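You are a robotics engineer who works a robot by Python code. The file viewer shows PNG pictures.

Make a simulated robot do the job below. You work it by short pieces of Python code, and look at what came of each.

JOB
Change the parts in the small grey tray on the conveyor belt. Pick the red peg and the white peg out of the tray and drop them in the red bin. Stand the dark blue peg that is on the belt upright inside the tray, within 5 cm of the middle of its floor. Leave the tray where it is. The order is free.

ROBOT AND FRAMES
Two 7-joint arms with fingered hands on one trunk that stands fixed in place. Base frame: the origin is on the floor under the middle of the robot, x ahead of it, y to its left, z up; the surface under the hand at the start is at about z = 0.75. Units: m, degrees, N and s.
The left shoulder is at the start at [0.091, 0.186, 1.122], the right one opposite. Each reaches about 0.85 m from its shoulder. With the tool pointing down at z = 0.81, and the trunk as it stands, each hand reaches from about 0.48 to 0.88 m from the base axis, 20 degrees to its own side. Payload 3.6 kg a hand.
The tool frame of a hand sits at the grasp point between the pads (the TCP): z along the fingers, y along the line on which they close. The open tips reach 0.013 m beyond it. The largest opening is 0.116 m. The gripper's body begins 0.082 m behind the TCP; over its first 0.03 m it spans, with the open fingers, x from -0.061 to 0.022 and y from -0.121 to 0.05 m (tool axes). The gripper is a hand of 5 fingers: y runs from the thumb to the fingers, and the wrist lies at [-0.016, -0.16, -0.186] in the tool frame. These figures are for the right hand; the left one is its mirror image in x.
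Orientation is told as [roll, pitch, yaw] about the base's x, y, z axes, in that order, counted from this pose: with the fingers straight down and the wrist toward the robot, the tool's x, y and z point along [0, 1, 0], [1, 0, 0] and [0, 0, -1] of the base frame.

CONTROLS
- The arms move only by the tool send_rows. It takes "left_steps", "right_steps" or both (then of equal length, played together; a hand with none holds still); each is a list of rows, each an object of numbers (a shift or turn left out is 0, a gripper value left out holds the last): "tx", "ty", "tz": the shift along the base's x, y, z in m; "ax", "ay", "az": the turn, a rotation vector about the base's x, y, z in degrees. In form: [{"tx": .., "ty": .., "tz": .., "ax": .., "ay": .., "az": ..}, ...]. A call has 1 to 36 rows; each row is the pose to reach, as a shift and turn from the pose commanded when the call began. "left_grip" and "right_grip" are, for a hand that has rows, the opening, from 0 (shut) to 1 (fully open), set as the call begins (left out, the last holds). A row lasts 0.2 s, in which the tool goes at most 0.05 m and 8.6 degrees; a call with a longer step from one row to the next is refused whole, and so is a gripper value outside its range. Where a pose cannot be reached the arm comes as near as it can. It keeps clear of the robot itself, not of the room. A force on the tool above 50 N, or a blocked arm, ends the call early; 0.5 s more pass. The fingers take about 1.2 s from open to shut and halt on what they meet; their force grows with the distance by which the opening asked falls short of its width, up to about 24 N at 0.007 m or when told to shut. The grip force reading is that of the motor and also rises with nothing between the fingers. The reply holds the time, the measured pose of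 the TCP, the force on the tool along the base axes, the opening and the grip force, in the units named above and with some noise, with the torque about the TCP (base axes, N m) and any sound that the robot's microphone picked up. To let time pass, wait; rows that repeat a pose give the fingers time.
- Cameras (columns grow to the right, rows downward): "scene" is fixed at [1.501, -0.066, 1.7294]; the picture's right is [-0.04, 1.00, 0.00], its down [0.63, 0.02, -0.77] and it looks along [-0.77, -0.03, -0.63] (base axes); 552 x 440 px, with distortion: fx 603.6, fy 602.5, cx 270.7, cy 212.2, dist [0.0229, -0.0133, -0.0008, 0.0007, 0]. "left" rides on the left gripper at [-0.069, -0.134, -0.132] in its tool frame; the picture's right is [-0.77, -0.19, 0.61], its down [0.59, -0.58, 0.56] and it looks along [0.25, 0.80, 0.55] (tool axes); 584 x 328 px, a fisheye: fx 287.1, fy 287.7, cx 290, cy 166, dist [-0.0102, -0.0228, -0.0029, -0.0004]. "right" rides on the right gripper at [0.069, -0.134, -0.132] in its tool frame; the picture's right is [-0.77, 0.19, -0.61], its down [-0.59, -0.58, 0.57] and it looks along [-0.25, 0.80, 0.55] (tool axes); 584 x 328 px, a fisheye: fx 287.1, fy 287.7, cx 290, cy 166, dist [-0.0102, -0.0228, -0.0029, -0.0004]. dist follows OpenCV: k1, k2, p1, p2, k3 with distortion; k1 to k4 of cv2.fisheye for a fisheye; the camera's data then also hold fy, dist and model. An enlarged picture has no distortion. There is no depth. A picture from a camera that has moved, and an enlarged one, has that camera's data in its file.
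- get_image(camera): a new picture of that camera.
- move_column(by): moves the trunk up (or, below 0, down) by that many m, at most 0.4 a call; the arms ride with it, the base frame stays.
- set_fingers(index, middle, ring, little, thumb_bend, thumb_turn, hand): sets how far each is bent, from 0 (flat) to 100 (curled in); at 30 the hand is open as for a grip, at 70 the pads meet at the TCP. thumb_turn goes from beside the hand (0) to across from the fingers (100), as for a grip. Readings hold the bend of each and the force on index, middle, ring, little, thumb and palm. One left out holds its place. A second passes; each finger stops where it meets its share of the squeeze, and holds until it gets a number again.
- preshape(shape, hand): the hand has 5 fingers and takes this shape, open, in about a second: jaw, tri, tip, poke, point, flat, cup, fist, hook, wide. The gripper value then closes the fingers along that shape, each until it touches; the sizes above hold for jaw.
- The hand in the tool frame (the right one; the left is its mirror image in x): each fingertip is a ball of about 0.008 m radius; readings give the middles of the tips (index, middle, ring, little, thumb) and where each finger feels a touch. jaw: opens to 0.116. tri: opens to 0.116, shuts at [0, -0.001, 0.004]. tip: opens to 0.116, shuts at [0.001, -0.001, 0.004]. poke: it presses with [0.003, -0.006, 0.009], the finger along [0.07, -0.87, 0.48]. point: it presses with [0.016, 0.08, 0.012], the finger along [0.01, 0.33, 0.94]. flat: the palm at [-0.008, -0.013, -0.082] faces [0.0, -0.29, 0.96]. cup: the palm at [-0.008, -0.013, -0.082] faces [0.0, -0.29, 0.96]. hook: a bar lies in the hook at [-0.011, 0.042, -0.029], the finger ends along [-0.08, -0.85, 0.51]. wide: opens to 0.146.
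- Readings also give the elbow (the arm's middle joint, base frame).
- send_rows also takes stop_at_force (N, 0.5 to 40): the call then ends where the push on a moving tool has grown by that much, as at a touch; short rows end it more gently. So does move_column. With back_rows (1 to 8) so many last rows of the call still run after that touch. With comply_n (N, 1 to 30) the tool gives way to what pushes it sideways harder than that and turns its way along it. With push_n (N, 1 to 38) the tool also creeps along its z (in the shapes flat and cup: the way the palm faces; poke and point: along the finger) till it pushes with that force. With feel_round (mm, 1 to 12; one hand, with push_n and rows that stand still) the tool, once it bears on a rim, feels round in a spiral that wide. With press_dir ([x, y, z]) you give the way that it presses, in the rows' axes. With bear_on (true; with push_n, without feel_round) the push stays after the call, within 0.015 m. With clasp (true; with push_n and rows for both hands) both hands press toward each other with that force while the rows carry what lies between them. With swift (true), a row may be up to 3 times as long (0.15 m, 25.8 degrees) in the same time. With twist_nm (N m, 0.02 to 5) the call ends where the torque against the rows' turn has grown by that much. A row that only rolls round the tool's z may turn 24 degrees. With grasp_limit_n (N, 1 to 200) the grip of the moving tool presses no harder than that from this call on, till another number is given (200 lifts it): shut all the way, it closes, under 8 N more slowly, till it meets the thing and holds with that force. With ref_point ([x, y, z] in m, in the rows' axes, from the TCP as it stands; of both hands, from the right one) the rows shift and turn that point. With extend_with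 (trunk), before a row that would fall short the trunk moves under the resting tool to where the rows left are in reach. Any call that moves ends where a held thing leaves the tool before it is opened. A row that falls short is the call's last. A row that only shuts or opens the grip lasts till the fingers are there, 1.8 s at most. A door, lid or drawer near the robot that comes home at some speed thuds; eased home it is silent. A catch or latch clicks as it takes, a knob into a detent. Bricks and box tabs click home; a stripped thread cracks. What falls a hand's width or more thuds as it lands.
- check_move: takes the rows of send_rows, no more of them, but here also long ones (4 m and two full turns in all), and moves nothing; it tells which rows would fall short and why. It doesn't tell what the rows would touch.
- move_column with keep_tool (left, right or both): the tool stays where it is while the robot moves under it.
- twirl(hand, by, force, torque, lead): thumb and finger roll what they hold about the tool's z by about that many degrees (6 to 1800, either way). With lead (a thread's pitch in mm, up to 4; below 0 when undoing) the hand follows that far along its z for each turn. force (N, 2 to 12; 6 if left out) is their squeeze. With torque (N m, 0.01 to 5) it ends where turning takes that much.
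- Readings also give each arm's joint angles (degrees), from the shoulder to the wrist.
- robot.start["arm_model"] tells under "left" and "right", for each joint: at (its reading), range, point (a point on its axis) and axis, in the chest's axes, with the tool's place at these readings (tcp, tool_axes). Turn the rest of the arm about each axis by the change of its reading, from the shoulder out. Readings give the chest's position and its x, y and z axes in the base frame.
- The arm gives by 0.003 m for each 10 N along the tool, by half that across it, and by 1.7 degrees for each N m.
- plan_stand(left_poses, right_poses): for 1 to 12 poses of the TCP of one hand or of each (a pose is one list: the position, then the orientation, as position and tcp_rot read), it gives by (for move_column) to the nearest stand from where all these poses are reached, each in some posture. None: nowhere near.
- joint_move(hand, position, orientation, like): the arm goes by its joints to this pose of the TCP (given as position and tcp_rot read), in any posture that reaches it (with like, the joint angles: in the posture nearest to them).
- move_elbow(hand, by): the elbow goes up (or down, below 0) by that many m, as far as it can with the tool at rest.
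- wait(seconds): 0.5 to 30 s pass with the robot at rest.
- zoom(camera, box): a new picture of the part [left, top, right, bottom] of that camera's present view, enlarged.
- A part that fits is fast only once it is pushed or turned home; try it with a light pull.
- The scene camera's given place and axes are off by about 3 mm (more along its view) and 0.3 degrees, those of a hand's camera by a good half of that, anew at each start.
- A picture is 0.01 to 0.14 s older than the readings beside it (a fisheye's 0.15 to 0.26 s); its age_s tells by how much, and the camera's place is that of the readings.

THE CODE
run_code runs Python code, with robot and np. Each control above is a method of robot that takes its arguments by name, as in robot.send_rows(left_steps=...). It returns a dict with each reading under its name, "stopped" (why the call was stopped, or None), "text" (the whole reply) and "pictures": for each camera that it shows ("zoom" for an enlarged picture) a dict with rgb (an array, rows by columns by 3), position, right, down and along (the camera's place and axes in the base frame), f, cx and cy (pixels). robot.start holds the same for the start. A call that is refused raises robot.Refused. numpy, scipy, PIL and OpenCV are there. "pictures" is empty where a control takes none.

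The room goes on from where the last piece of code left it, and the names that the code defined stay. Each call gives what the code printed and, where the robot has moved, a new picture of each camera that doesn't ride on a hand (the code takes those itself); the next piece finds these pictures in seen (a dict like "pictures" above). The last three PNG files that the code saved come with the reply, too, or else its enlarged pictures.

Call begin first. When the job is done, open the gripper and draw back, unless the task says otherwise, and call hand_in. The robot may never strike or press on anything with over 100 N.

Request:
begin()

```text
The code runs in /workdir/runs/start0.
time_s: 0.0
left_position: [0.5877, 0.063, 1.1736]
left_tcp_rot: [0.0, 0.1, 0.0]
left_wrist_force: [0.2, 0.5, -0.3]
left_torque: [0.03, 0.04, 0.01]
left_finger_gap: 0.1155
left_finger_force: 0.0
left_shape: jaw
left_bend: [30.0, 30.0, 30.0, 30.0, 30.0, 98.0]
left_finger forces: [0.0, 0.0, 0.1, 0.0, 0.1, 0.1]
left_fingertips: [[-0.0088, 0.0652, 0.005], [0.0103, 0.0659, 0.0045], [0.0285, 0.0661, 0.0], [0.044, 0.0659, -0.0203], [0.0002, -0.0665, 0.0038]]
left_joint angles: [94.9, 41.6, -27.6, 101.4, 49.9, -115.2, 53.6]
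left_elbow: [0.3871, 0.2819, 1.1567]
right_position: [0.4861, -0.3773, 1.0906]
right_tcp_rot: [0.0, 0.2, 0.0]
right_wrist_force: [-0.3, -0.7, -0.6]
right_torque: [0.01, 0.0, 0.0]
right_finger_gap: 0.1159
right_finger_force: 0.1
right_shape: jaw
right_bend: [30.0, 30.0, 30.0, 30.0, 30.0, 98.0]
right_finger forces: [0.0, 0.0, 0.1, 0.0, 0.0, 0.1]
right_fingertips: [[0.0086, 0.0655, 0.0044], [-0.0106, 0.0657, 0.0042], [-0.0281, 0.0658, -0.0001], [-0.0444, 0.0651, -0.0197], [0.0003, -0.0669, 0.0045]]
right_joint angles: [1.3, 93.1, 40.6, 115.9, 84.5, -75.6, 29.1]
right_elbow: [0.098, -0.5028, 1.135]
trunk travel left (down, up): [-0.3, 0.462]
chest position: [0.049, -0.0003, 1.1076]
chest axes: [[0.987, -0.0001, -0.1605], [0.0002, 1.0, 0.0003], [0.1605, -0.0004, 0.987]]
at 0 s; pictures: scene
```

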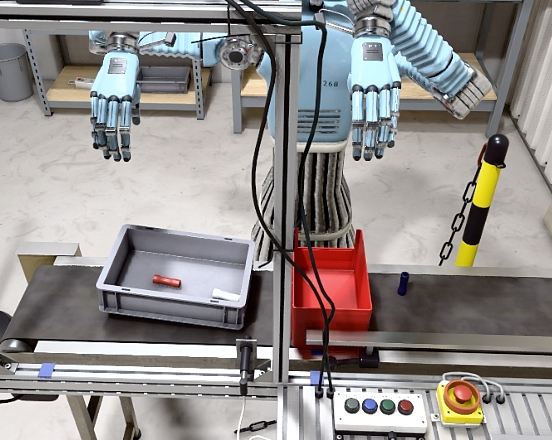

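```python
from PIL import Image
print(robot.start.keys())
print(robot.start['arm_model'])
def save(p,name):
    Image.fromarray(np.asarray(p['rgb']).astype(np.uint8)).save(name)
def info(p):
    return {k:(v if k!='rgb' else np.asarray(v).shape) for k,v in p.items()}
z1=robot.zoom(camera='scene',box=[85,205,275,345])
print(z1['text'])
save(z1['pictures']['zoom'],'z1.png'); print(info(z1['pictures']['zoom']))
z2=robot.zoom(camera='scene',box=[270,215,460,365])
save(z2['pictures']['zoom'],'z2.png'); print(info(z2['pictures']['zoom']))
z3=robot.zoom(camera='scene',box=[0,0,552,440])
save(z3['pictures']['zoom'],'z3.png'); print(info(z3['pictures']['zoom']))
```

```text
dict_keys(['stopped', 'text', 'time_s', 'left_position', 'left_tcp_rot', 'left_wrist_force', 'left_torque', 'left_finger_gap', 'left_finger_force', 'left_shape', 'left_bend', 'left_finger forces', 'left_fingertips', 'left_joint angles', 'left_elbow', 'right_position', 'right_tcp_rot', 'right_wrist_force', 'right_torque', 'right_finger_gap', 'right_finger_force', 'right_shape', 'right_bend', 'right_finger forces', 'right_fingertips', 'right_joint angles', 'right_elbow', 'trunk travel left (down, up)', 'chest position', 'chest axes', 'pictures', 'arm_model'])
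{'left': {'at': [94.92, 41.65, -27.57, 101.42, 49.89, -115.17, 53.63], 'range': [[-66.0, 170.0], [-23.0, 147.0], [-147.0, 147.0], [2.0, 144.0], [-164.0, 164.0], [-115.0, 115.0], [-172.0, 172.0]], 'point': [[0.0195, 0.125, 0.0], [0.0396, 0.1865, 0.0208], [0.1245, 0.2214, 0.0393], [0.3259, 0.2833, 0.1038], [0.3462, 0.2229, 0.1765], [0.3331, 0.0802, 0.3099], [0.3793, 0.0802, 0.2802]], 'axis': [[0.0001, -0.9554, -0.2952], [-0.0861, -0.2941, 0.9519], [-0.9069, -0.3725, -0.1971], [0.4056, -0.6441, -0.6486], [0.0673, 0.7286, -0.6816], [-0.436, -0.593, -0.677], [-0.8409, 0.0003, 0.5413]], 'slides': [False, False, False, False, False, False, False], 'tcp': [0.521, 0.0639, 0.1517], 'tool_axes': [[0.0002, 1.0, -0.0003], [0.9871, -0.0002, 0.1604], [0.1604, -0.0003, -0.9871]]}, 'right': {'at': [1.26, 93.08, 40.64, 115.88, 84.49, -75.57, 29.1], 'range': [[-66.0, 170.0], [-23.0, 147.0], [-147.0, 147.0], [2.0, 144.0], [-164.0, 164.0], [-115.0, 115.0], [-172.0, 172.0]], 'point': [[0.0195, -0.1242, 0.0001], [0.02, -0.1922, 0.0001], [0.0205, -0.2857, 0.0051], [0.0433, -0.5026, 0.0364], [0.1145, -0.4848, 0.0994], [0.2452, -0.3924, 0.2122], [0.2914, -0.3924, 0.1824]], 'axis': [[-0.0002, -0.9552, 0.2958], [-0.9997, -0.0064, -0.0214], [0.0053, -0.9985, 0.0541], [-0.6676, 0.0367, 0.7436], [0.6675, 0.4718, 0.576], [0.2641, -0.8733, 0.4093], [0.8406, 0.0003, -0.5417]], 'slides': [False, False, False, False, False, False, False], 'tcp': [0.433, -0.3762, 0.0538], 'tool_axes': [[-0.0007, 1.0, -0.0006], [0.9871, 0.0008, 0.1599], [0.1599, -0.0004, -0.9871]]}}
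2.91 times; it has an f, cx and cy of its own
{'position': array([ 1.501 , -0.066 ,  1.7294]), 'right': array([-0.0368,  0.9993,  0.    ]), 'down': array([ 0.6321,  0.0233, -0.7746]), 'along': array([-0.774 , -0.0285, -0.6325]), 'f': 1756.0, 'cx': 539.4, 'cy': 38.4, 'age_s': 0.113, 'rgb': (443, 552, 3)}
{'position': array([ 1.501 , -0.066 ,  1.7294]), 'right': array([-0.0368,  0.9993,  0.    ]), 'down': array([ 0.6321,  0.0233, -0.7746]), 'along': array([-0.774 , -0.0285, -0.6325]), 'f': 1758.4, 'cx': 2.1, 'cy': -5.6, 'age_s': 0.113, 'rgb': (443, 552, 3)}
{'position': array([ 1.501 , -0.066 ,  1.7294]), 'right': array([-0.0368,  0.9993,  0.    ]), 'down': array([ 0.6321,  0.0233, -0.7746]), 'along': array([-0.774 , -0.0285, -0.6325]), 'f': 606.2, 'cx': 270.9, 'cy': 213.4, 'age_s': 0.113, 'rgb': (443, 552, 3)}
at 0 s; pictures: z1.png, z2.png, z3.png
```

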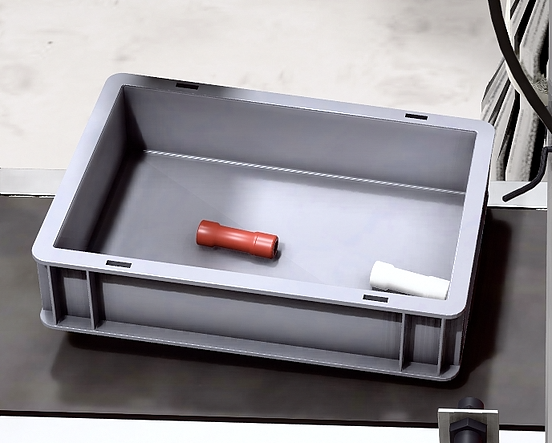

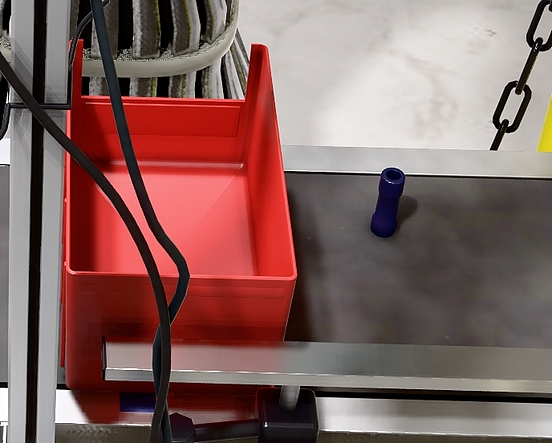

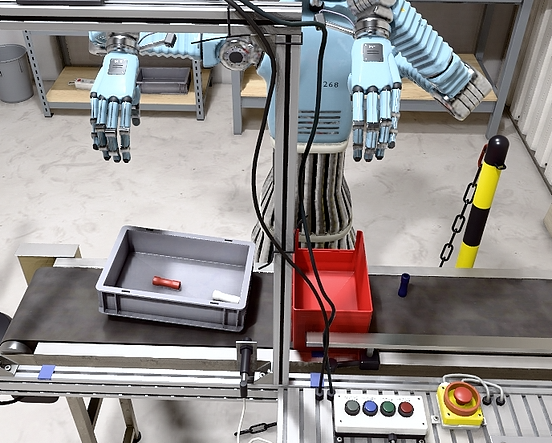

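```python
a=robot.get_image(camera='left'); print(a['text']); L0=a['pictures']['left']; save(L0,'l.png'); print(info(L0))
a=robot.get_image(camera='right'); R0=a['pictures']['right']; save(R0,'r.png'); print(info(R0))
Z1=z1['pictures']['zoom'];Z2=z2['pictures']['zoom'];Z3=z3['pictures']['zoom']
print(info(robot.start['pictures']['scene']))
```

```text
taken
{'position': array([ 0.452 , -0.0059,  1.3068]), 'right': array([-0.1876, -0.7682, -0.6122]), 'down': array([-0.577 ,  0.5905, -0.5642]), 'along': array([ 0.7949,  0.2474, -0.5541]), 'f': 287.1, 'cx': 290.0, 'cy': 166.0, 'fy': 287.7, 'dist': array([-0.0102, -0.0228, -0.0029, -0.0004]), 'model': 'fisheye', 'age_s': 0.215, 'rgb': (328, 584, 3)}
{'position': array([ 0.3518, -0.3083,  1.2242]), 'right': array([ 0.1873, -0.7693,  0.6109]), 'down': array([-0.577 , -0.5894, -0.5653]), 'along': array([ 0.7949, -0.2466, -0.5543]), 'f': 287.1, 'cx': 290.0, 'cy': 166.0, 'fy': 287.7, 'dist': array([-0.0102, -0.0228, -0.0029, -0.0004]), 'model': 'fisheye', 'age_s': 0.208, 'rgb': (328, 584, 3)}
{'position': array([ 1.501 , -0.066 ,  1.7294]), 'right': array([-0.0368,  0.9993,  0.    ]), 'down': array([ 0.6321,  0.0233, -0.7746]), 'along': array([-0.774 , -0.0285, -0.6325]), 'f': 603.6, 'cx': 270.7, 'cy': 212.2, 'fy': 602.5, 'dist': array([ 0.0229, -0.0133, -0.0008,  0.0007,  0.    ]), 'model': 'radial', 'age_s': 0.113, 'rgb': (440, 552, 3)}
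at 0 s; pictures: l.png, r.png
```

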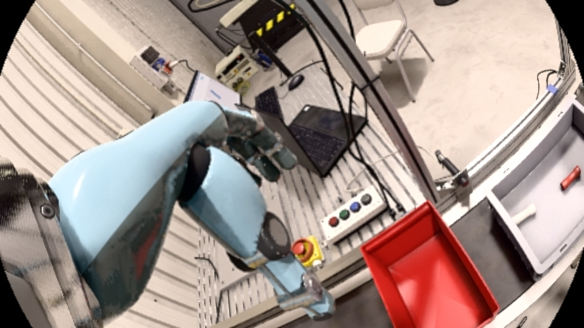

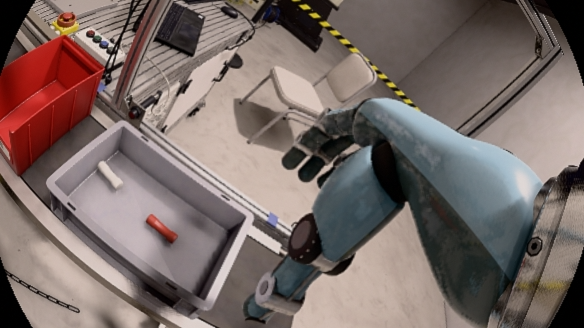

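```python
import cv2
def ray(p,u,v):
    K=np.array([[p['f'],0,p['cx']],[0,p.get('fy',p['f']),p['cy']],[0,0,1.]])
    pt=np.array([[[u,v]]],float)
    m=p.get('model')
    if m=='fisheye': xy=cv2.fisheye.undistortPoints(pt,K,np.array(p['dist'],float).reshape(4,1))[0,0]
    elif m=='radial': xy=cv2.undistortPoints(pt,K,np.array(p['dist'],float))[0,0]
    else: xy=np.array([(u-p['cx'])/p['f'],(v-p['cy'])/p.get('fy',p['f'])])
    d=np.array(p['right'])*xy[0]+np.array(p['down'])*xy[1]+np.array(p['along'])
    return np.array(p['position'],float),d/np.linalg.norm(d)
def onz(p,u,v,z):
    o,d=ray(p,u,v); return o+d*(z-o[2])/d[2]
def proj(p,X):
    X=np.atleast_2d(np.array(X,float))-np.array(p['position'])
    C=np.stack([X@np.array(p['right']),X@np.array(p['down']),X@np.array(p['along'])],1)
    K=np.array([[p['f'],0,p['cx']],[0,p.get('fy',p['f']),p['cy']],[0,0,1.]])
    m=p.get('model')
    if m=='fisheye':
        r=np.hypot(C[:,0],C[:,1]); th=np.arctan2(r,C[:,2]); k=p['dist']
        td=th*(1+k[0]*th**2+k[1]*th**4+k[2]*th**6+k[3]*th**8)
        s=td/np.maximum(r,1e-9)
        return np.stack([K[0,0]*C[:,0]*s+K[0,2],K[1,1]*C[:,1]*s+K[1,2]],1)
    if m=='radial':
        return cv2.projectPoints(C.reshape(-1,1,3),np.zeros(3),np.zeros(3),K,np.array(p['dist'],float))[0][:,0]
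    return np.stack([K[0,0]*C[:,0]/C[:,2]+K[0,2],K[1,1]*C[:,1]/C[:,2]+K[1,2]],1)
def tri(*obs):
    A=np.zeros((3,3));b=np.zeros(3);rs=[]
    for p,u,v in obs:
        o,d=ray(p,u,v);M=np.eye(3)-np.outer(d,d);A+=M;b+=M@o;rs.append((o,M))
    X=np.linalg.solve(A,b)
    return X.round(4),[round(float(np.linalg.norm(M@(X-o))),4) for o,M in rs]
def zoom(cam,box,name):
    p=robot.zoom(camera=cam,box=box)['pictures']['zoom']; save(p,name); return p
np.set_printoptions(precision=4,suppress=True)
ZR1=zoom('right',[30,105,270,325],'zr1.png'); print(info(ZR1))
ZL1=zoom('left',[344,100,584,328],'zl1.png'); print(info(ZL1))
print(tri((Z1,237,239),(R0,161,228),(L0,571,179)))
print(tri((Z1,410,281),(R0,110,175),(L0,523,214)))
```

```text
{'position': array([ 0.3518, -0.3083,  1.2242]), 'right': array([ 0.1873, -0.7693,  0.6109]), 'down': array([-0.577 , -0.5894, -0.5653]), 'along': array([ 0.7949, -0.2466, -0.5543]), 'f': 236.4, 'cx': 506.8, 'cy': 76.9, 'age_s': 0.208, 'rgb': (584, 584, 3)}
{'position': array([ 0.452 , -0.0059,  1.3068]), 'right': array([-0.1876, -0.7682, -0.6122]), 'down': array([-0.577 ,  0.5905, -0.5642]), 'along': array([ 0.7949,  0.2474, -0.5541]), 'f': 226.0, 'cx': 99.1, 'cy': 99.1, 'age_s': 0.215, 'rgb': (584, 584, 3)}
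(array([ 0.5979, -0.3164,  0.7932]), [0.0065, 0.0052, 0.0021])
(array([ 0.6266, -0.1864,  0.7853]), [0.006, 0.0051, 0.0013])
at 0 s; pictures: zr1.png, zl1.png
```

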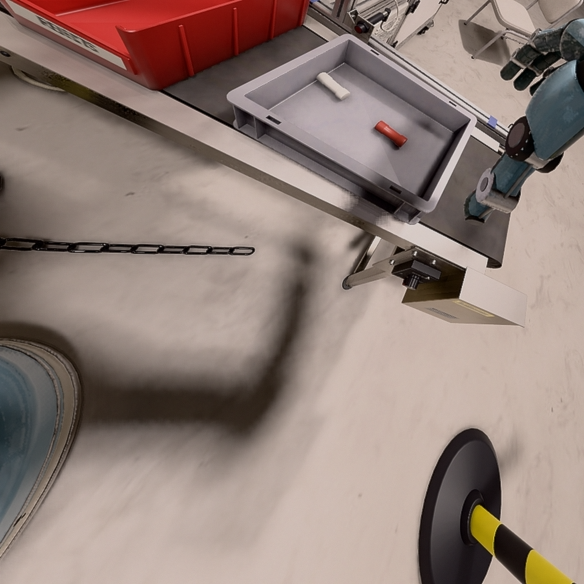

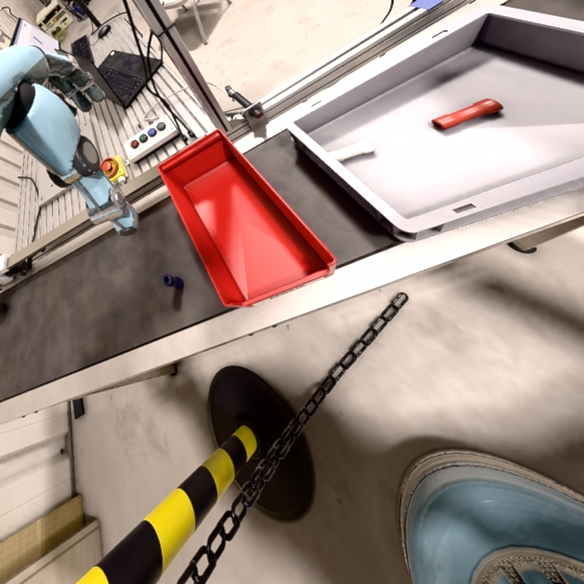

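```python
print('tray inner rim')
print(tri((Z1,477,131),(ZR1,245,95),(ZL1,407,218)))
print(tri((Z1,446,299),(ZR1,349,39),(ZL1,295,123)))
print(tri((Z1,53,247),(ZR1,470,119),(ZL1,487,14)))
print(tri((Z1,124,85),(ZR1,422,199)))
print('blue',tri((Z2,393,175),(ZL1,168,280)),tri((Z2,383,230),(ZL1,180,284)))
print('bin',tri((Z2,296,277),(ZL1,160,166)),tri((Z2,67,270),(ZL1,219,130)),tri((Z2,261,44),(ZL1,224,303)),tri((Z2,80,42),(ZL1,334,262)))
ZR2=zoom('right',[85,150,195,260],'zr2.png'); print(info(ZR2))
Z4=zoom('scene',[140,250,260,320],'z4.png')
Z5=zoom('scene',[370,255,440,315],'z5.png')
```

```text
tray inner rim
(array([ 0.5179, -0.1434,  0.8367]), [0.0063, 0.0053, 0.0012])
(array([ 0.6888, -0.1535,  0.837 ]), [0.0063, 0.0053, 0.0023])
(array([ 0.6751, -0.4246,  0.8586]), [0.0047, 0.0032, 0.0017])
(array([ 0.5018, -0.4112,  0.8561]), [0.0077, 0.0077])
blue (array([0.5681, 0.1933, 0.8054]), [0.0048, 0.0048]) (array([0.5681, 0.1948, 0.7467]), [0.0056, 0.0056])
bin (array([0.7327, 0.0972, 0.8728]), [0.0022, 0.0022]) (array([ 0.7323, -0.0472,  0.8719]), [0.0051, 0.0051]) (array([0.5047, 0.0966, 0.8753]), [0.0068, 0.0068]) (array([ 0.5023, -0.0424,  0.8687]), [0.0021, 0.0021])
{'position': array([ 0.3518, -0.3083,  1.2242]), 'right': array([ 0.1873, -0.7693,  0.6109]), 'down': array([-0.577 , -0.5894, -0.5653]), 'along': array([ 0.7949, -0.2466, -0.5543]), 'f': 991.1, 'cx': 925.2, 'cy': 114.3, 'age_s': 0.208, 'rgb': (584, 584, 3)}
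at 0 s; pictures: zr2.png, z4.png, z5.png
```

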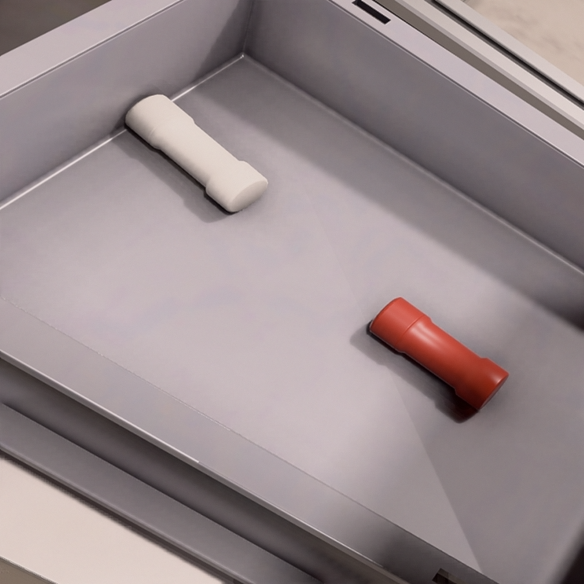

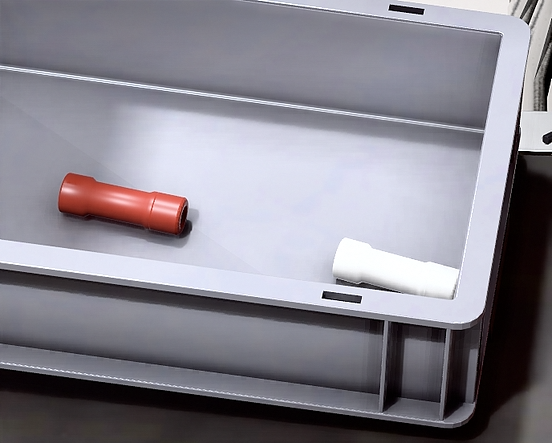

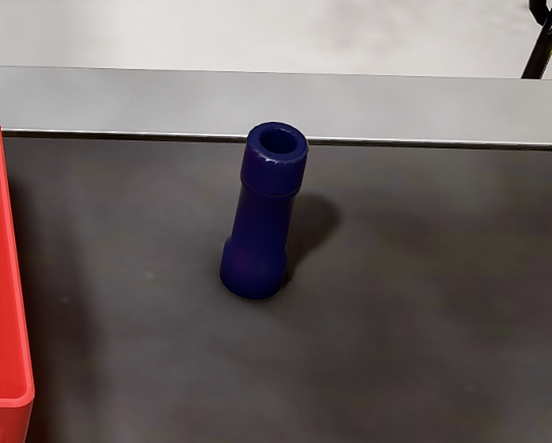

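```python
S0=robot.start['pictures']['scene']
pb=onz(ZL1,247,437,0.04);print('bollard base',pb)
o,d=ray(S0,497,137); t=(pb[0]-o[0])/d[0]; print('bollard top',o+t*d)
print('post',tri((S0,283,385),(L0,437,197),(R0,125,110)))
for yaw in (0,20,40):
    for nm,P in (('blue',[0.568,0.194,0.79]),('blue up',[0.568,0.194,0.95]),('bin',[0.61,0.027,0.88])):
        print(yaw,nm,robot.plan_stand(right_poses=[P+[0,0,yaw]])['text'])
for P in ([0.598,-0.316,0.79,0,0,0],[0.627,-0.19,0.78,0,0,0]):
    print(robot.plan_stand(right_poses=[P])['text'])
for yaw in (0,-20,-40):
    print(yaw,robot.plan_stand(left_poses=[[0.596,-0.283,0.82,0,0,yaw]])['text'])
Z6=zoom('scene',[80,270,180,350],'z6.png')
Z7=zoom('scene',[60,20,180,170],'z7.png')
ZR3=zoom('right',[130,240,230,328],'zr3.png')
```

```text
bollard base [0.3178 0.4362 0.04  ]
bollard top [0.3178 0.4007 0.9969]
post (array([ 0.8152, -0.0735,  0.7404]), [0.0059, 0.0017, 0.0047])
0 blue by: -0.1
0 blue up by: 0.0
0 bin by: 0.0
20 blue by: -0.1
20 blue up by: 0.0
20 bin by: 0.0
40 blue by: -0.1
40 blue up by: 0.0
40 bin by: 0.0
by: 0.0
by: 0.0
0 by: -0.1
-20 by: -0.2
-40 by: -0.2
at 0 s; pictures: scene, z6.png, z7.png, zr3.png
```

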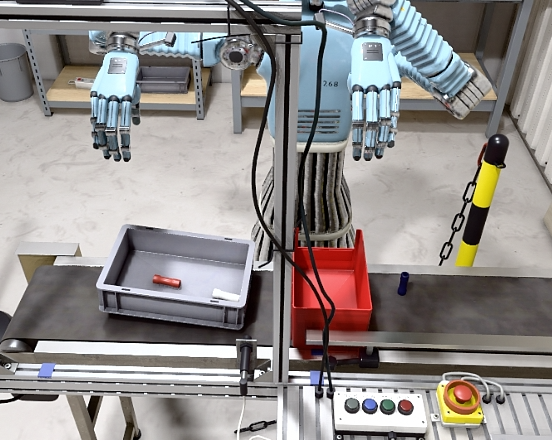

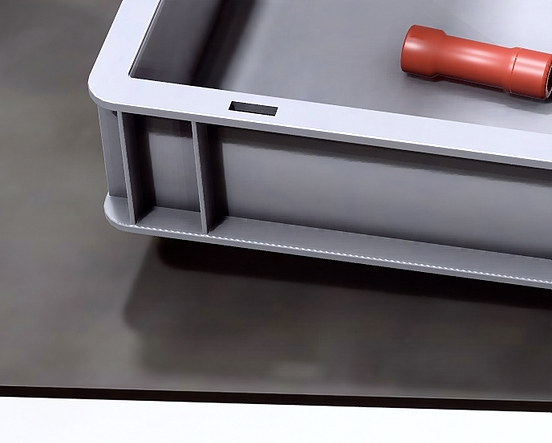

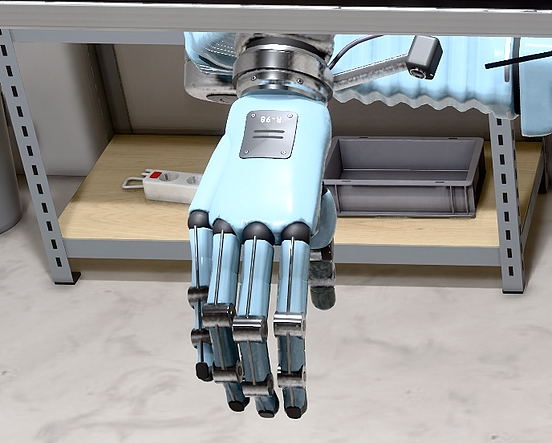

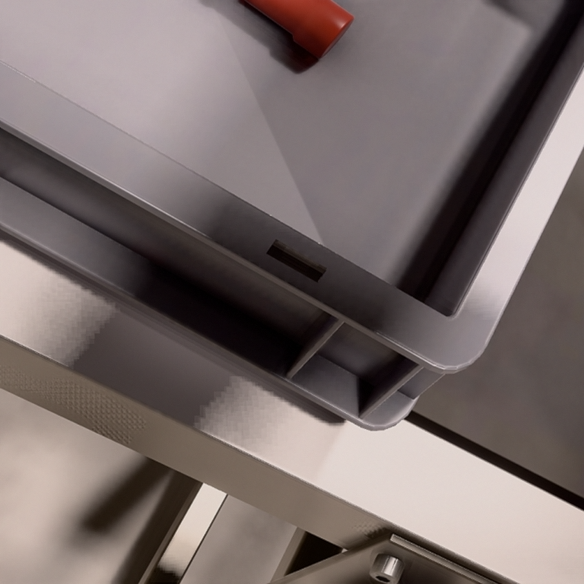

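```python
from scipy.spatial.transform import Rotation as Rot
RN=np.array([[0,1,0],[1,0,0],[0,0,-1.]]).T
last={'r':robot.start}
def upd(r):
    last['r']=r; return r
def pose(h):
    r=last['r']; return np.array(r[h+'_position'],float),np.array(r[h+'_tcp_rot'],float)
def Rof(rpy): return Rot.from_euler('xyz',rpy,degrees=True)
def toolR(rpy): return Rof(rpy).as_matrix()@RN
def rows_to(h,wps,step=0.03,astep=6.0,ease=True):
    p0,o0=pose(h); R0_=Rof(o0); rows=[]; pc,Rc=p0,R0_
    for P,O in wps:
        P=np.array(P,float); Rt=Rc if O is None else Rof(O)
        rv=(Rt*Rc.inv()).as_rotvec()
        n=max(1,int(np.ceil(max(np.linalg.norm(P-pc)/step,np.degrees(np.linalg.norm(rv))/astep))))
        for i in range(1,n+1):
            s=i/n; p=pc+(P-pc)*s-p0; a=(Rot.from_rotvec(rv*s)*Rc*R0_.inv()).as_rotvec(degrees=True)
            rows.append(dict(tx=float(p[0]),ty=float(p[1]),tz=float(p[2]),ax=float(a[0]),ay=float(a[1]),az=float(a[2])))
        pc,Rc=P,Rt
    return rows
def show(r,h):
    print('t',r.get('time_s'),'stopped',r['stopped'])
    for k in ('position','tcp_rot','wrist_force','finger_gap','finger_force','finger forces','joint angles','elbow'):
        print('  ',h,k,r.get(h+'_'+k))
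def chk(h,wps,**k):
    rows=rows_to(h,wps,**k); t=robot.check_move(**{h+'_steps':rows})['text']; print('check:',t); return t
def go(h,wps,step=0.03,astep=6.0,grip=None,verbose=True,**kw):
    rows=rows_to(h,wps,step,astep)
    assert len(rows)<=36,len(rows)
    a={h+'_steps':rows}
    if grip is not None: a[h+'_grip']=grip
    r=upd(robot.send_rows(**a,**kw))
    if verbose: show(r,h)
    return r
def grip(h,g,n=1,**kw):
    r=upd(robot.send_rows(**{h+'_steps':[dict(tx=0)]*n,h+'_grip':g},**kw)); return r
def img(cam,name=None):
    p=robot.get_image(camera=cam)['pictures'][cam]
    if name: save(p,name)
    return p
chk('right',[([0.56,-0.40,1.05],[0,0,75])])
chk('right',[([0.56,-0.40,1.05],[0,0,60])])
```

```text
check: every row is in reach
right fingertips at the last pose, as now bent (base frame): [[0.567, -0.333, 1.046], [0.585, -0.338, 1.046], [0.603, -0.343, 1.051], [0.618, -0.347, 1.071], [0.541, -0.464, 1.046]]
check: every row is in reach
right fingertips at the last pose, as now bent (base frame): [[0.584, -0.338, 1.046], [0.6, -0.347, 1.046], [0.616, -0.356, 1.051], [0.629, -0.364, 1.071], [0.525, -0.457, 1.046]]
at 0 s; pictures: scene
```

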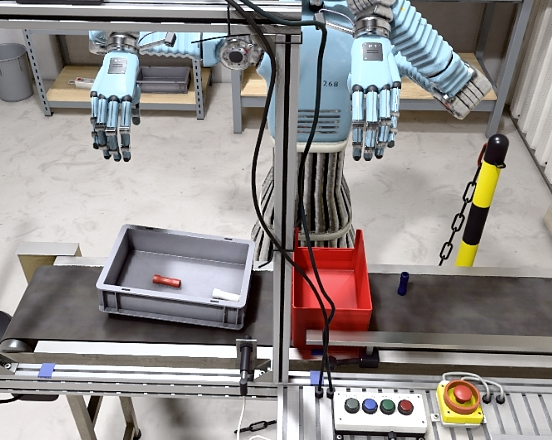

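```python
A=zoom('right',[380,0,584,200],'a.png'); print(info(A))
B=zoom('scene',[0,0,340,120],'b.png'); print(info(B))
C=zoom('right',[60,0,260,140],'c.png'); print(info(C))
```

```text
{'position': array([ 0.3518, -0.3083,  1.2242]), 'right': array([ 0.1873, -0.7693,  0.6109]), 'down': array([-0.577 , -0.5894, -0.5653]), 'along': array([ 0.7949, -0.2466, -0.5543]), 'f': 247.4, 'cx': 53.3, 'cy': 530.3, 'age_s': 0.208, 'rgb': (584, 584, 3)}
{'position': array([ 1.501 , -0.066 ,  1.7294]), 'right': array([-0.0368,  0.9993,  0.    ]), 'down': array([ 0.6321,  0.0233, -0.7746]), 'along': array([-0.774 , -0.0285, -0.6325]), 'f': 983.1, 'cx': 439.2, 'cy': 372.0, 'age_s': 0.113, 'rgb': (443, 552, 3)}
{'position': array([ 0.3518, -0.3083,  1.2242]), 'right': array([ 0.1873, -0.7693,  0.6109]), 'down': array([-0.577 , -0.5894, -0.5653]), 'along': array([ 0.7949, -0.2466, -0.5543]), 'f': 470.2, 'cx': 633.4, 'cy': 541.3, 'age_s': 0.208, 'rgb': (584, 584, 3)}
at 0 s; pictures: a.png, b.png, c.png
```

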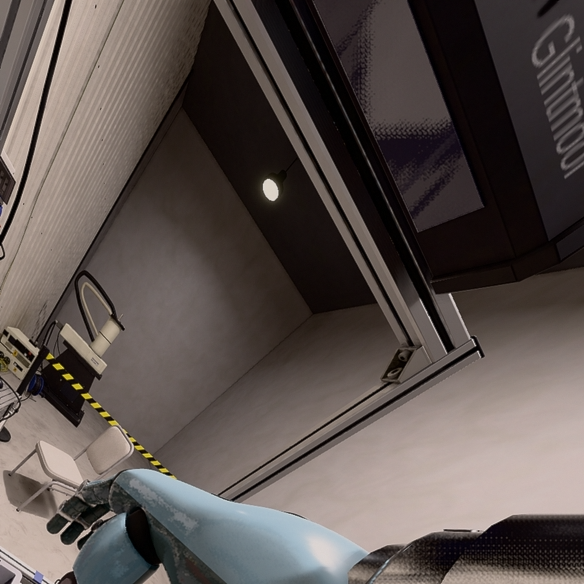

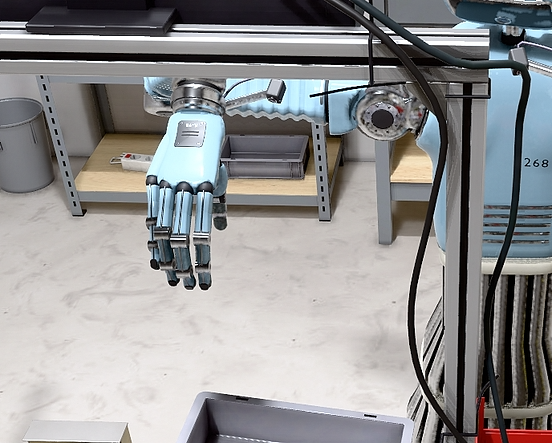

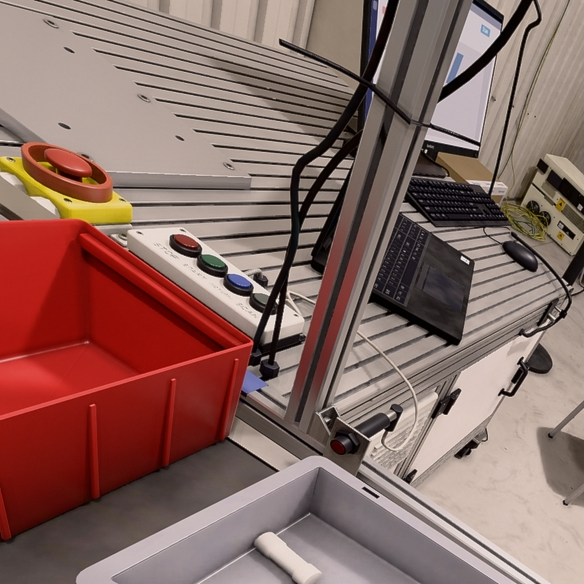

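```python
r=go('right',[([0.55,-0.40,1.02],[0,0,85])])
R1=img('right','r.png'); print(info(R1))
S=img('scene')
uv=proj(S,pose('right')[0])[0];print(uv)
H1=zoom('scene',[uv[0]-105,uv[1]-110,uv[0]+65,uv[1]+26],'h1.png'); st1=last['r']
print(r['right_fingertips'])
```

```text
t 3.7 stopped None
   right position [0.5487, -0.4002, 1.0196]
   right tcp_rot [0.0, -0.4, 85.0]
   right wrist_force [-0.1, 0.2, -0.2]
   right finger_gap 0.1159
   right finger_force 0.0
   right finger forces [0.1, 0.1, 0.0, 0.0, 0.1, 0.0]
   right joint angles [83.6, 67.6, -41.3, 23.6, 117.1, -115.5, -95.0]
   right elbow [0.3094, -0.4056, 1.153]
{'position': array([ 0.4694, -0.528 ,  1.1507]), 'right': array([0.7824, 0.1139, 0.6123]), 'down': array([ 0.5361, -0.6237, -0.5689]), 'along': array([ 0.3171,  0.7733, -0.5491]), 'f': 287.1, 'cx': 290.0, 'cy': 166.0, 'fy': 287.7, 'dist': array([-0.0102, -0.0228, -0.0029, -0.0004]), 'model': 'fisheye', 'age_s': 0.214, 'rgb': (328, 584, 3)}
[119.6353 181.9345]
[[0.0086, 0.0655, 0.0044], [-0.0106, 0.0657, 0.0042], [-0.0281, 0.0658, -0.0001], [-0.0444, 0.0651, -0.0197], [0.0003, -0.0669, 0.0045]]
at 4 s; pictures: scene, r.png, h1.png
```

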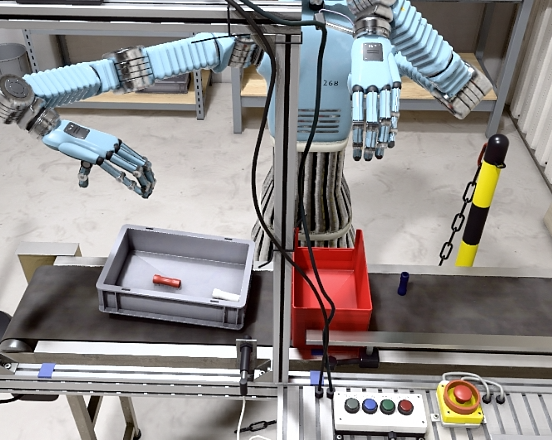

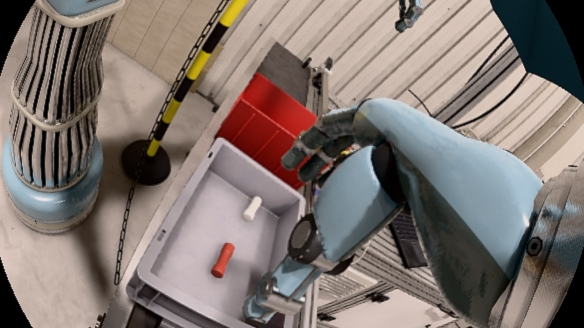

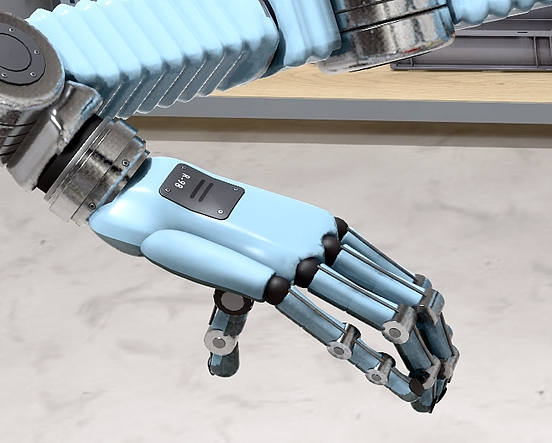

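```python
ZR4=zoom('right',[120,130,320,328],'zr4.png'); print(info(ZR4))
r=grip('right',0.35); print(r['right_fingertips'],r['right_bend'],r['right_finger_gap'])
H2=zoom('scene',[70,120,170,200],'h2.png'); st2=r
r=grip('right',0.15); print(r['right_fingertips'],r['right_bend'],r['right_finger_gap'])
H3=zoom('scene',[70,120,170,200],'h3.png'); st3=r
def tool2base(r,h,pts):
    return np.array(r[h+'_position'])+np.atleast_2d(pts)@toolR(r[h+'_tcp_rot']).T
print(proj(H2,tool2base(st2,'right',st2['right_fingertips'])))
print(proj(H3,tool2base(st3,'right',st3['right_fingertips'])))
print(proj(H1,tool2base(st1,'right',st1['right_fingertips'])))
```

```text
{'position': array([ 0.4694, -0.528 ,  1.1507]), 'right': array([0.7824, 0.1139, 0.6123]), 'down': array([ 0.5361, -0.6237, -0.5689]), 'along': array([ 0.3171,  0.7733, -0.5491]), 'f': 637.4, 'cx': 508.2, 'cy': 96.1, 'age_s': 0.214, 'rgb': (584, 584, 3)}
[[0.0098, 0.0285, 0.005], [-0.0101, 0.0282, 0.0039], [-0.0266, 0.029, -0.0001], [-0.0442, 0.032, -0.0171], [0.0005, -0.0291, 0.005]] [56.0, 56.0, 56.0, 56.0, 55.0, 100.0] 0.0418
[[0.0091, 0.0168, 0.0049], [-0.0094, 0.0159, 0.004], [-0.0263, 0.0171, -0.0001], [-0.0438, 0.02, -0.0173], [0.0005, -0.018, 0.0038]] [64.0, 64.0, 64.0, 64.0, 65.0, 100.0] 0.0159
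[[362.6252 342.4099]
 [344.6195 372.729 ]
 [330.8736 391.6976]
 [316.1253 383.498 ]
 [199.8115 346.1737]]
[[330.6155 341.3583]
 [311.9682 369.7226]
 [298.6088 389.2376]
 [282.9862 380.4586]
 [229.0696 346.1721]]
[[449.9217 362.7867]
 [441.494  381.3878]
 [432.5553 393.2421]
 [418.9752 383.2428]
 [236.2221 356.2117]]
at 8 s; pictures: scene, zr4.png, h2.png, h3.png
```

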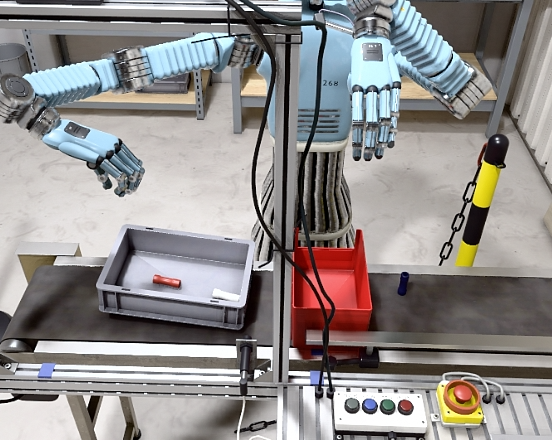

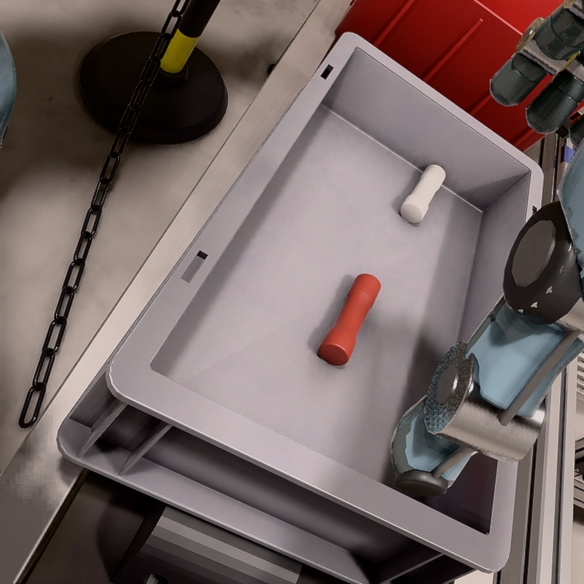

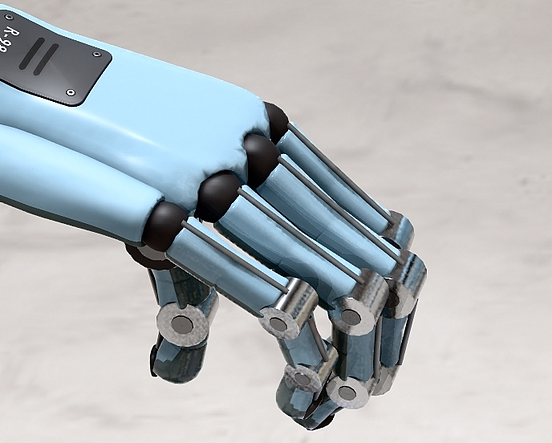

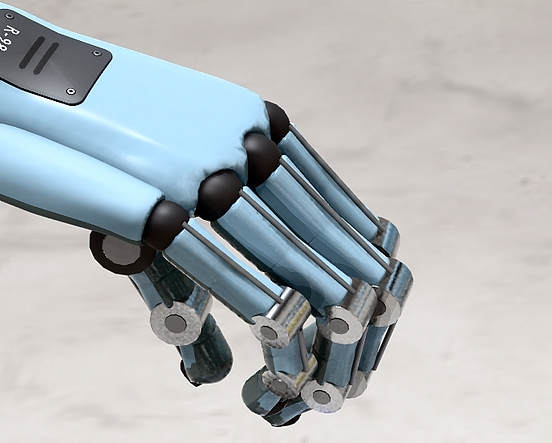

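```python
r=grip('right',1.0)
ZR5=zoom('right',[110,260,210,328],'zr5.png')
ZR6=zoom('right',[195,180,290,290],'zr6.png'); print(info(ZR6))
ZL2=zoom('left',[470,110,584,290],'zl2.png'); print(info(ZL2))
print(tri((ZR1,245,95),(ZL1,407,218),(ZR4,356,47)))
print(tri((ZR1,349,39),(ZL1,295,123),(ZR4,531,171)))
print(tri((ZR1,470,119),(ZL1,487,14),(ZR4,490,534)))
print(tri((ZR1,422,199),(ZR4,150,366)))
print('red',tri((ZR2,439,353),(ZR4,351,319)))
print('white',tri((ZR2,196,153),(ZR4,423,194)))
```

```text
{'position': array([ 0.4686, -0.5276,  1.1516]), 'right': array([0.783 , 0.1147, 0.6114]), 'down': array([ 0.5348, -0.626 , -0.5675]), 'along': array([ 0.3177,  0.7713, -0.5516]), 'f': 1348.2, 'cx': 541.3, 'cy': -66.1, 'age_s': 0.201, 'rgb': (584, 584, 3)}
{'position': array([ 0.4525, -0.006 ,  1.3066]), 'right': array([-0.188 , -0.7679, -0.6124]), 'down': array([-0.5774,  0.5908, -0.5635]), 'along': array([ 0.7946,  0.2476, -0.5545]), 'f': 232.6, 'cx': 85.0, 'cy': 85.0, 'age_s': 0.208, 'rgb': (584, 584, 3)}
(array([ 0.5156, -0.141 ,  0.8364]), [0.0031, 0.0025, 0.0039])
(array([ 0.6876, -0.1511,  0.8364]), [0.0039, 0.0013, 0.0029])
(array([ 0.6743, -0.4224,  0.8575]), [0.0016, 0.0006, 0.0017])
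(array([ 0.5005, -0.4069,  0.8469]), [0.0035, 0.0035])
red (array([ 0.5975, -0.314 ,  0.7881]), [0.0025, 0.0025])
white (array([ 0.6263, -0.1798,  0.7754]), [0.0028, 0.0028])
at 9 s; pictures: scene, zr5.png, zr6.png, zl2.png
```

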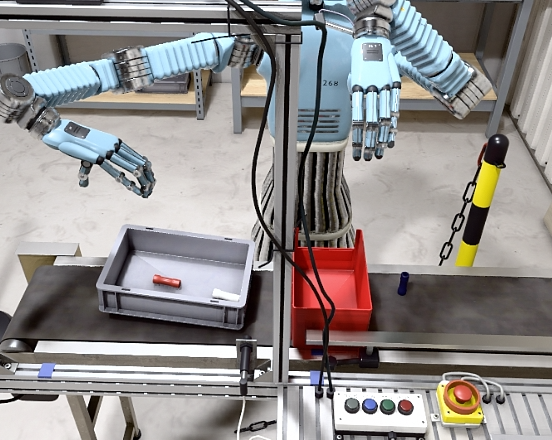

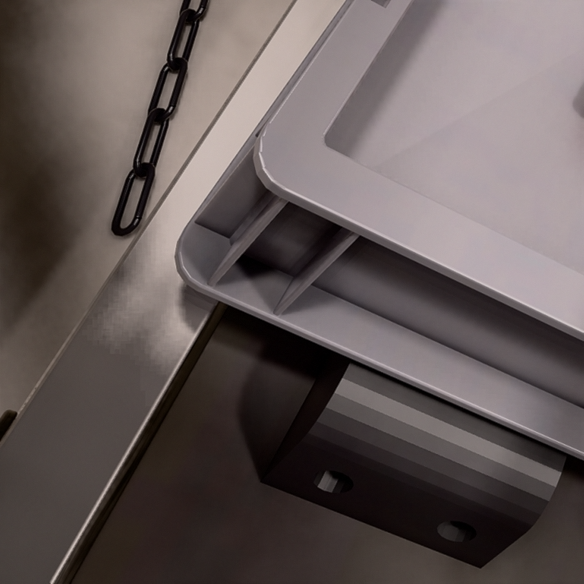

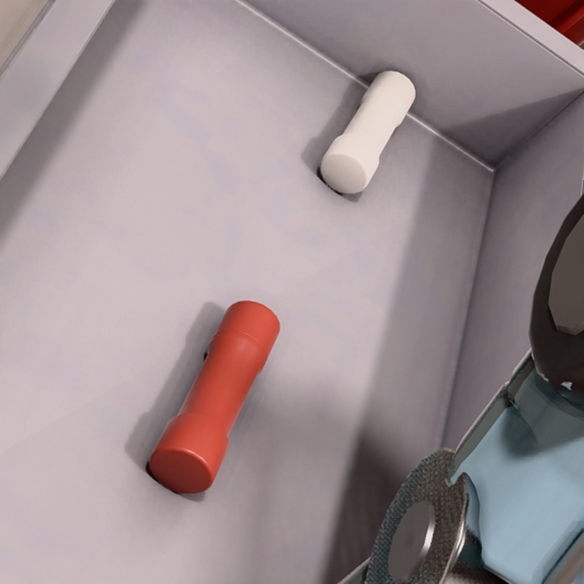

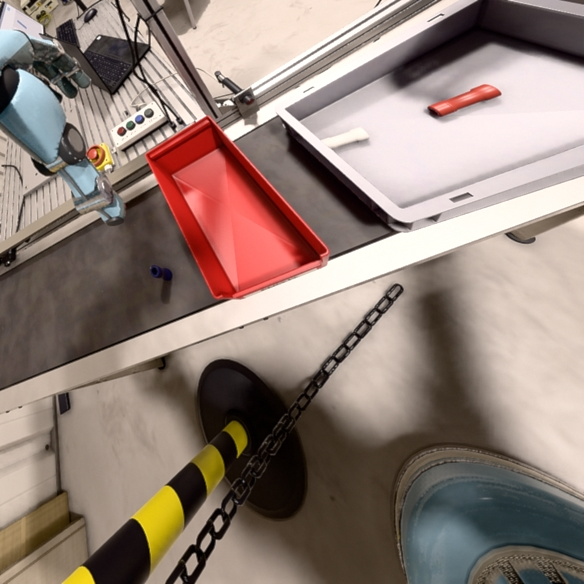

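```python
from scipy.optimize import least_squares
def adj(p,d):
    q=dict(p); M=np.stack([p['right'],p['down'],p['along']],1)
    u,s,vt=np.linalg.svd(M); M=u@vt
    M2=M@Rot.from_rotvec(np.radians(d[:3])).as_matrix()
    q['position']=np.array(p['position'])+M@(np.array(d[3:6])*1e-3)
    q['right'],q['down'],q['along']=M2[:,0],M2[:,1],M2[:,2]; return q
views={'Z1':(Z1,'s'),'Z2':(Z2,'s'),'Z4':(Z4,'s'),'Z5':(Z5,'s'),'ZR1':(ZR1,'r'),'ZR2':(ZR2,'r'),'ZR3':(ZR3,'r'),'ZR4':(ZR4,'r'),'ZR5':(ZR5,'r'),'ZR6':(ZR6,'r'),'C':(C,'r'),'ZL1':(ZL1,'l'),'ZL2':(ZL2,'l')}
obs={'c0':[('Z1',477,131),('Z4',500,32),('ZR1',245,95),('ZL1',407,218),('ZR4',356,47),('ZL2',403,207)],
 'c1':[('Z1',446,299),('Z4',453,299),('ZR1',349,39),('ZL1',295,123),('ZR4',531,171),('C',320,466),('ZL2',284,109)],
 'c2':[('Z1',53,247),('ZR1',470,119),('ZL1',487,14),('ZR4',490,534)],
 'c3':[('Z1',124,85),('ZR1',422,199),('ZR4',150,366),('ZR3',452,318),('ZR5',325,142)],
 'f1':[('ZR2',244,54),('ZR6',494,170),('ZR4',483,211),('C',310,513)],
 'red':[('Z1',237,239),('Z4',124,205),('ZR2',439,353),('ZR4',351,319),('ZR6',217,395),('ZL2',464,100)],
 'white':[('ZR2',196,153),('ZR4',423,194),('ZR6',368,132)],
 'bluetop':[('Z2',393,175),('Z5',277,141),('ZL1',167,280),('ZL2',154,271)],
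 'bin1':[('Z2',67,271),('ZL1',219,130),('ZL2',209,118),('C',252,343)],
 'bin2':[('Z2',296,277),('ZL1',160,166),('ZL2',147,154),('C',84,220)]}
def bundle(views,obs,extra=None):
    names=list(obs); vn=list(views)
    X0=[tri(*[(views[v][0],a,b) for v,a,b in obs[n]])[0] for n in names]
    hv=[v for v in vn if views[v][1]!='s']
    def unpack(x):
        cal={'s':x[0:6],'r':x[6:12],'l':x[12:18]}
        pv={v:x[18+6*i:24+6*i] for i,v in enumerate(hv)}
        P=x[18+6*len(hv):].reshape(-1,3); return cal,pv,dict(zip(names,P))
    def res(x):
        cal,pv,P=unpack(x); out=[]
        out+=list(cal['s']/[.3,.3,.3,3,3,5])+list(cal['r']/[.18,.18,.18,1.8,1.8,3])+list(cal['l']/[.18,.18,.18,1.8,1.8,3])
        cams={v:adj(views[v][0],cal[views[v][1]]+(pv[v] if v in pv else 0)) for v in vn}
        for v in hv: out+=list(pv[v]/[.1,.1,.1,.5,.5,.5])
        for n in names:
            for v,a,b in obs[n]: out+=list((proj(cams[v],P[n])[0]-[a,b])/1.5)
        if extra: out+=extra(cal,P)
        return np.array(out)
    s=least_squares(res,np.r_[np.zeros(18+6*len(hv)),np.ravel(X0)],loss='soft_l1',x_scale='jac')
    cal,pv,P=unpack(s.x); print('cost',s.cost,len(s.fun)); return cal,P
def extra(cal,P):
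    o=[]
    a=P['c1']-P['c0'];b=P['c3']-P['c0']
    o+=list((P['c2']-P['c0']-a-b)/0.0003)+[a@b/np.linalg.norm(b)/0.0003]
    th=tool2base(st2,'right',st2['right_fingertips'])[4]
    o+=list((proj(adj(H2,cal['s']),th)[0]-[177,362])/4)
    th=tool2base(st3,'right',st3['right_fingertips'])[4]
    o+=list((proj(adj(H3,cal['s']),th)[0]-[208,362])/4)
    return o
cal,P=bundle(views,obs,extra)
print(cal)
for k,v in P.items(): print(k,v)
a=P['c1']-P['c0'];b=P['c3']-P['c0'];n=np.cross(b,a);n/=np.linalg.norm(n)
print(np.linalg.norm(a),np.linalg.norm(b),n,'depth',(P['c1']-P['f1'])@n,'pegs below rim',(P['c1']-P['red'])@n,(P['c1']-P['white'])@n)
def onplane(p,u,v,X,n):
    o,d=ray(p,u,v); return o+d*((X-o)@n)/(d@n)
def to_tool(p,st,u,v,xt):
    Rm=toolR(st['right_tcp_rot']);T=np.array(st['right_position'])
    return (onplane(p,u,v,T+Rm[:,0]*xt,Rm[:,0])-T)@Rm
H2c=adj(H2,cal['s']);H3c=adj(H3,cal['s'])
for nm,u,v,xt in (('ring PIP',353,318,-0.036),('ring DIP',349,393,-0.035),('mid PIP out',427,277,-0.005),('little PIP',279,323,-0.052),('thumb IP',181,324,-0.01),('ring MCP',218,195,-0.025),('mid MCP',259,156,-0.007)):
    print(nm,to_tool(H2c,st2,u,v,xt))
for nm,u,v,xt in (('ring PIP',340,327,-0.036),('ring DIP',322,397,-0.035),('mid PIP out',413,283,-0.005),('thumb IP',175,323,-0.01)):
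    print(nm,to_tool(H3c,st3,u,v,xt))
```

```text
cost 17.28048833094864 174
{'s': array([ 0.1503,  0.2234,  0.1848,  1.7798, -1.168 , -1.191 ]), 'r': array([-0.0325,  0.0923, -0.1558,  0.8498,  0.852 ,  3.0546]), 'l': array([ 0.1069,  0.0792, -0.0245,  0.4752, -0.4566, -1.7463])}
c0 [ 0.5159 -0.1436  0.8389]
c1 [ 0.6875 -0.1539  0.8394]
c2 [ 0.6712 -0.4226  0.8642]
c3 [ 0.4995 -0.4123  0.8637]
f1 [ 0.6846 -0.1617  0.7779]
red [ 0.5954 -0.3166  0.7974]
white [ 0.6236 -0.1856  0.7848]
bluetop [0.5679 0.1952 0.8083]
bin1 [ 0.7303 -0.0458  0.8756]
bin2 [0.732  0.1    0.8765]
0.17200202184193908 0.270310646822193 [0.0025 0.0917 0.9958] depth 0.061942528586069655 pegs below rim 0.056966536832667336 0.057475635435949565
ring PIP [-0.036   0.0536 -0.0469]
ring DIP [-0.035   0.0468 -0.0138]
mid PIP out [-0.005   0.0701 -0.0437]
little PIP [-0.052   0.0341 -0.0547]
thumb IP [-0.01   -0.021  -0.0196]
ring MCP [-0.025   0.0095 -0.0862]
mid MCP [-0.007   0.0186 -0.0908]
ring PIP [-0.036   0.0483 -0.043 ]
ring DIP [-0.035   0.0367 -0.0114]
mid PIP out [-0.005   0.0646 -0.0409]
thumb IP [-0.01   -0.0231 -0.0202]
at 9 s; pictures: none, as the robot has not moved
```

```python
r=upd(robot.preshape(shape='tri',hand='right')); print(r['right_fingertips'],r['right_bend'],r['right_finger_gap'])
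r=grip('right',0.6); print(r['right_fingertips'],r['right_bend'],r['right_finger_gap'])
H4=zoom('scene',[70,120,170,200],'h4.png'); st4=r
R2=zoom('right',[225,90,400,328],'r2.png')
r=grip('right',0.15); print(r['right_fingertips'],r['right_bend'],r['right_finger_gap'])
H5=zoom('scene',[70,120,170,200],'h5.png'); st5=r
nT=n.copy()
def cs(p): return adj(p,cal['s'])
def cr(p): return adj(p,cal['r'])
def cl(p): return adj(p,cal['l'])
for nm,p,e1,e2 in (('red',cr(ZR6),(180,470),(252,322)),('red',cr(ZR2),(386,315),(493,390)),('red',cs(Z4),(64,192),(184,217)),('white',cr(ZR6),(344,173),(395,90)),('white',cr(ZR2),(144,111),(248,194))):
    A_=onplane(p,*e1,P[nm],nT);B_=onplane(p,*e2,P[nm],nT);d=B_-A_
    print(nm,A_,B_,np.linalg.norm(d),np.degrees(np.arctan(-d[0]/d[1])))
```

```text
[[0.0098, 0.0663, 0.0047], [-0.0107, 0.0655, 0.0044], [-0.0261, -0.0252, -0.0486], [-0.0367, -0.0283, -0.0534], [-0.0002, -0.0666, 0.0033]] [30.0, 30.0, 93.0, 93.0, 36.0, 98.0] 0.107
[[0.0092, 0.0433, 0.0046], [-0.0088, 0.0431, 0.0037], [-0.0261, -0.0272, -0.0511], [-0.0366, -0.0284, -0.0596], [0.0001, -0.0441, 0.005]] [46.0, 46.0, 95.0, 96.0, 46.0, 99.0] 0.0701
[[0.0091, 0.0165, 0.0037], [-0.009, 0.0176, 0.0043], [-0.0249, -0.0269, -0.0512], [-0.0366, -0.0284, -0.0596], [-0.0004, -0.0162, 0.0041]] [64.0, 64.0, 95.0, 96.0, 65.0, 100.0] 0.0154
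red [ 0.5911 -0.3427  0.7998] [ 0.5993 -0.2878  0.7947] 0.055791151050946154 -8.510319020332869
red [ 0.5999 -0.2891  0.7949] [ 0.5927 -0.344   0.7999] 0.0555901379516233 -7.444489419403585
red [ 0.5906 -0.3447  0.8   ] [ 0.5998 -0.2874  0.7947] 0.05826720995327812 -9.16150493478098
white [ 0.6177 -0.2107  0.7871] [ 0.6305 -0.156   0.782 ] 0.056363613321586875 -13.210268817180504
white [ 0.63   -0.1577  0.7822] [ 0.6192 -0.2125  0.7872] 0.05610542592620642 -11.166148749703126
at 13 s; pictures: scene, h4.png, r2.png, h5.png
```

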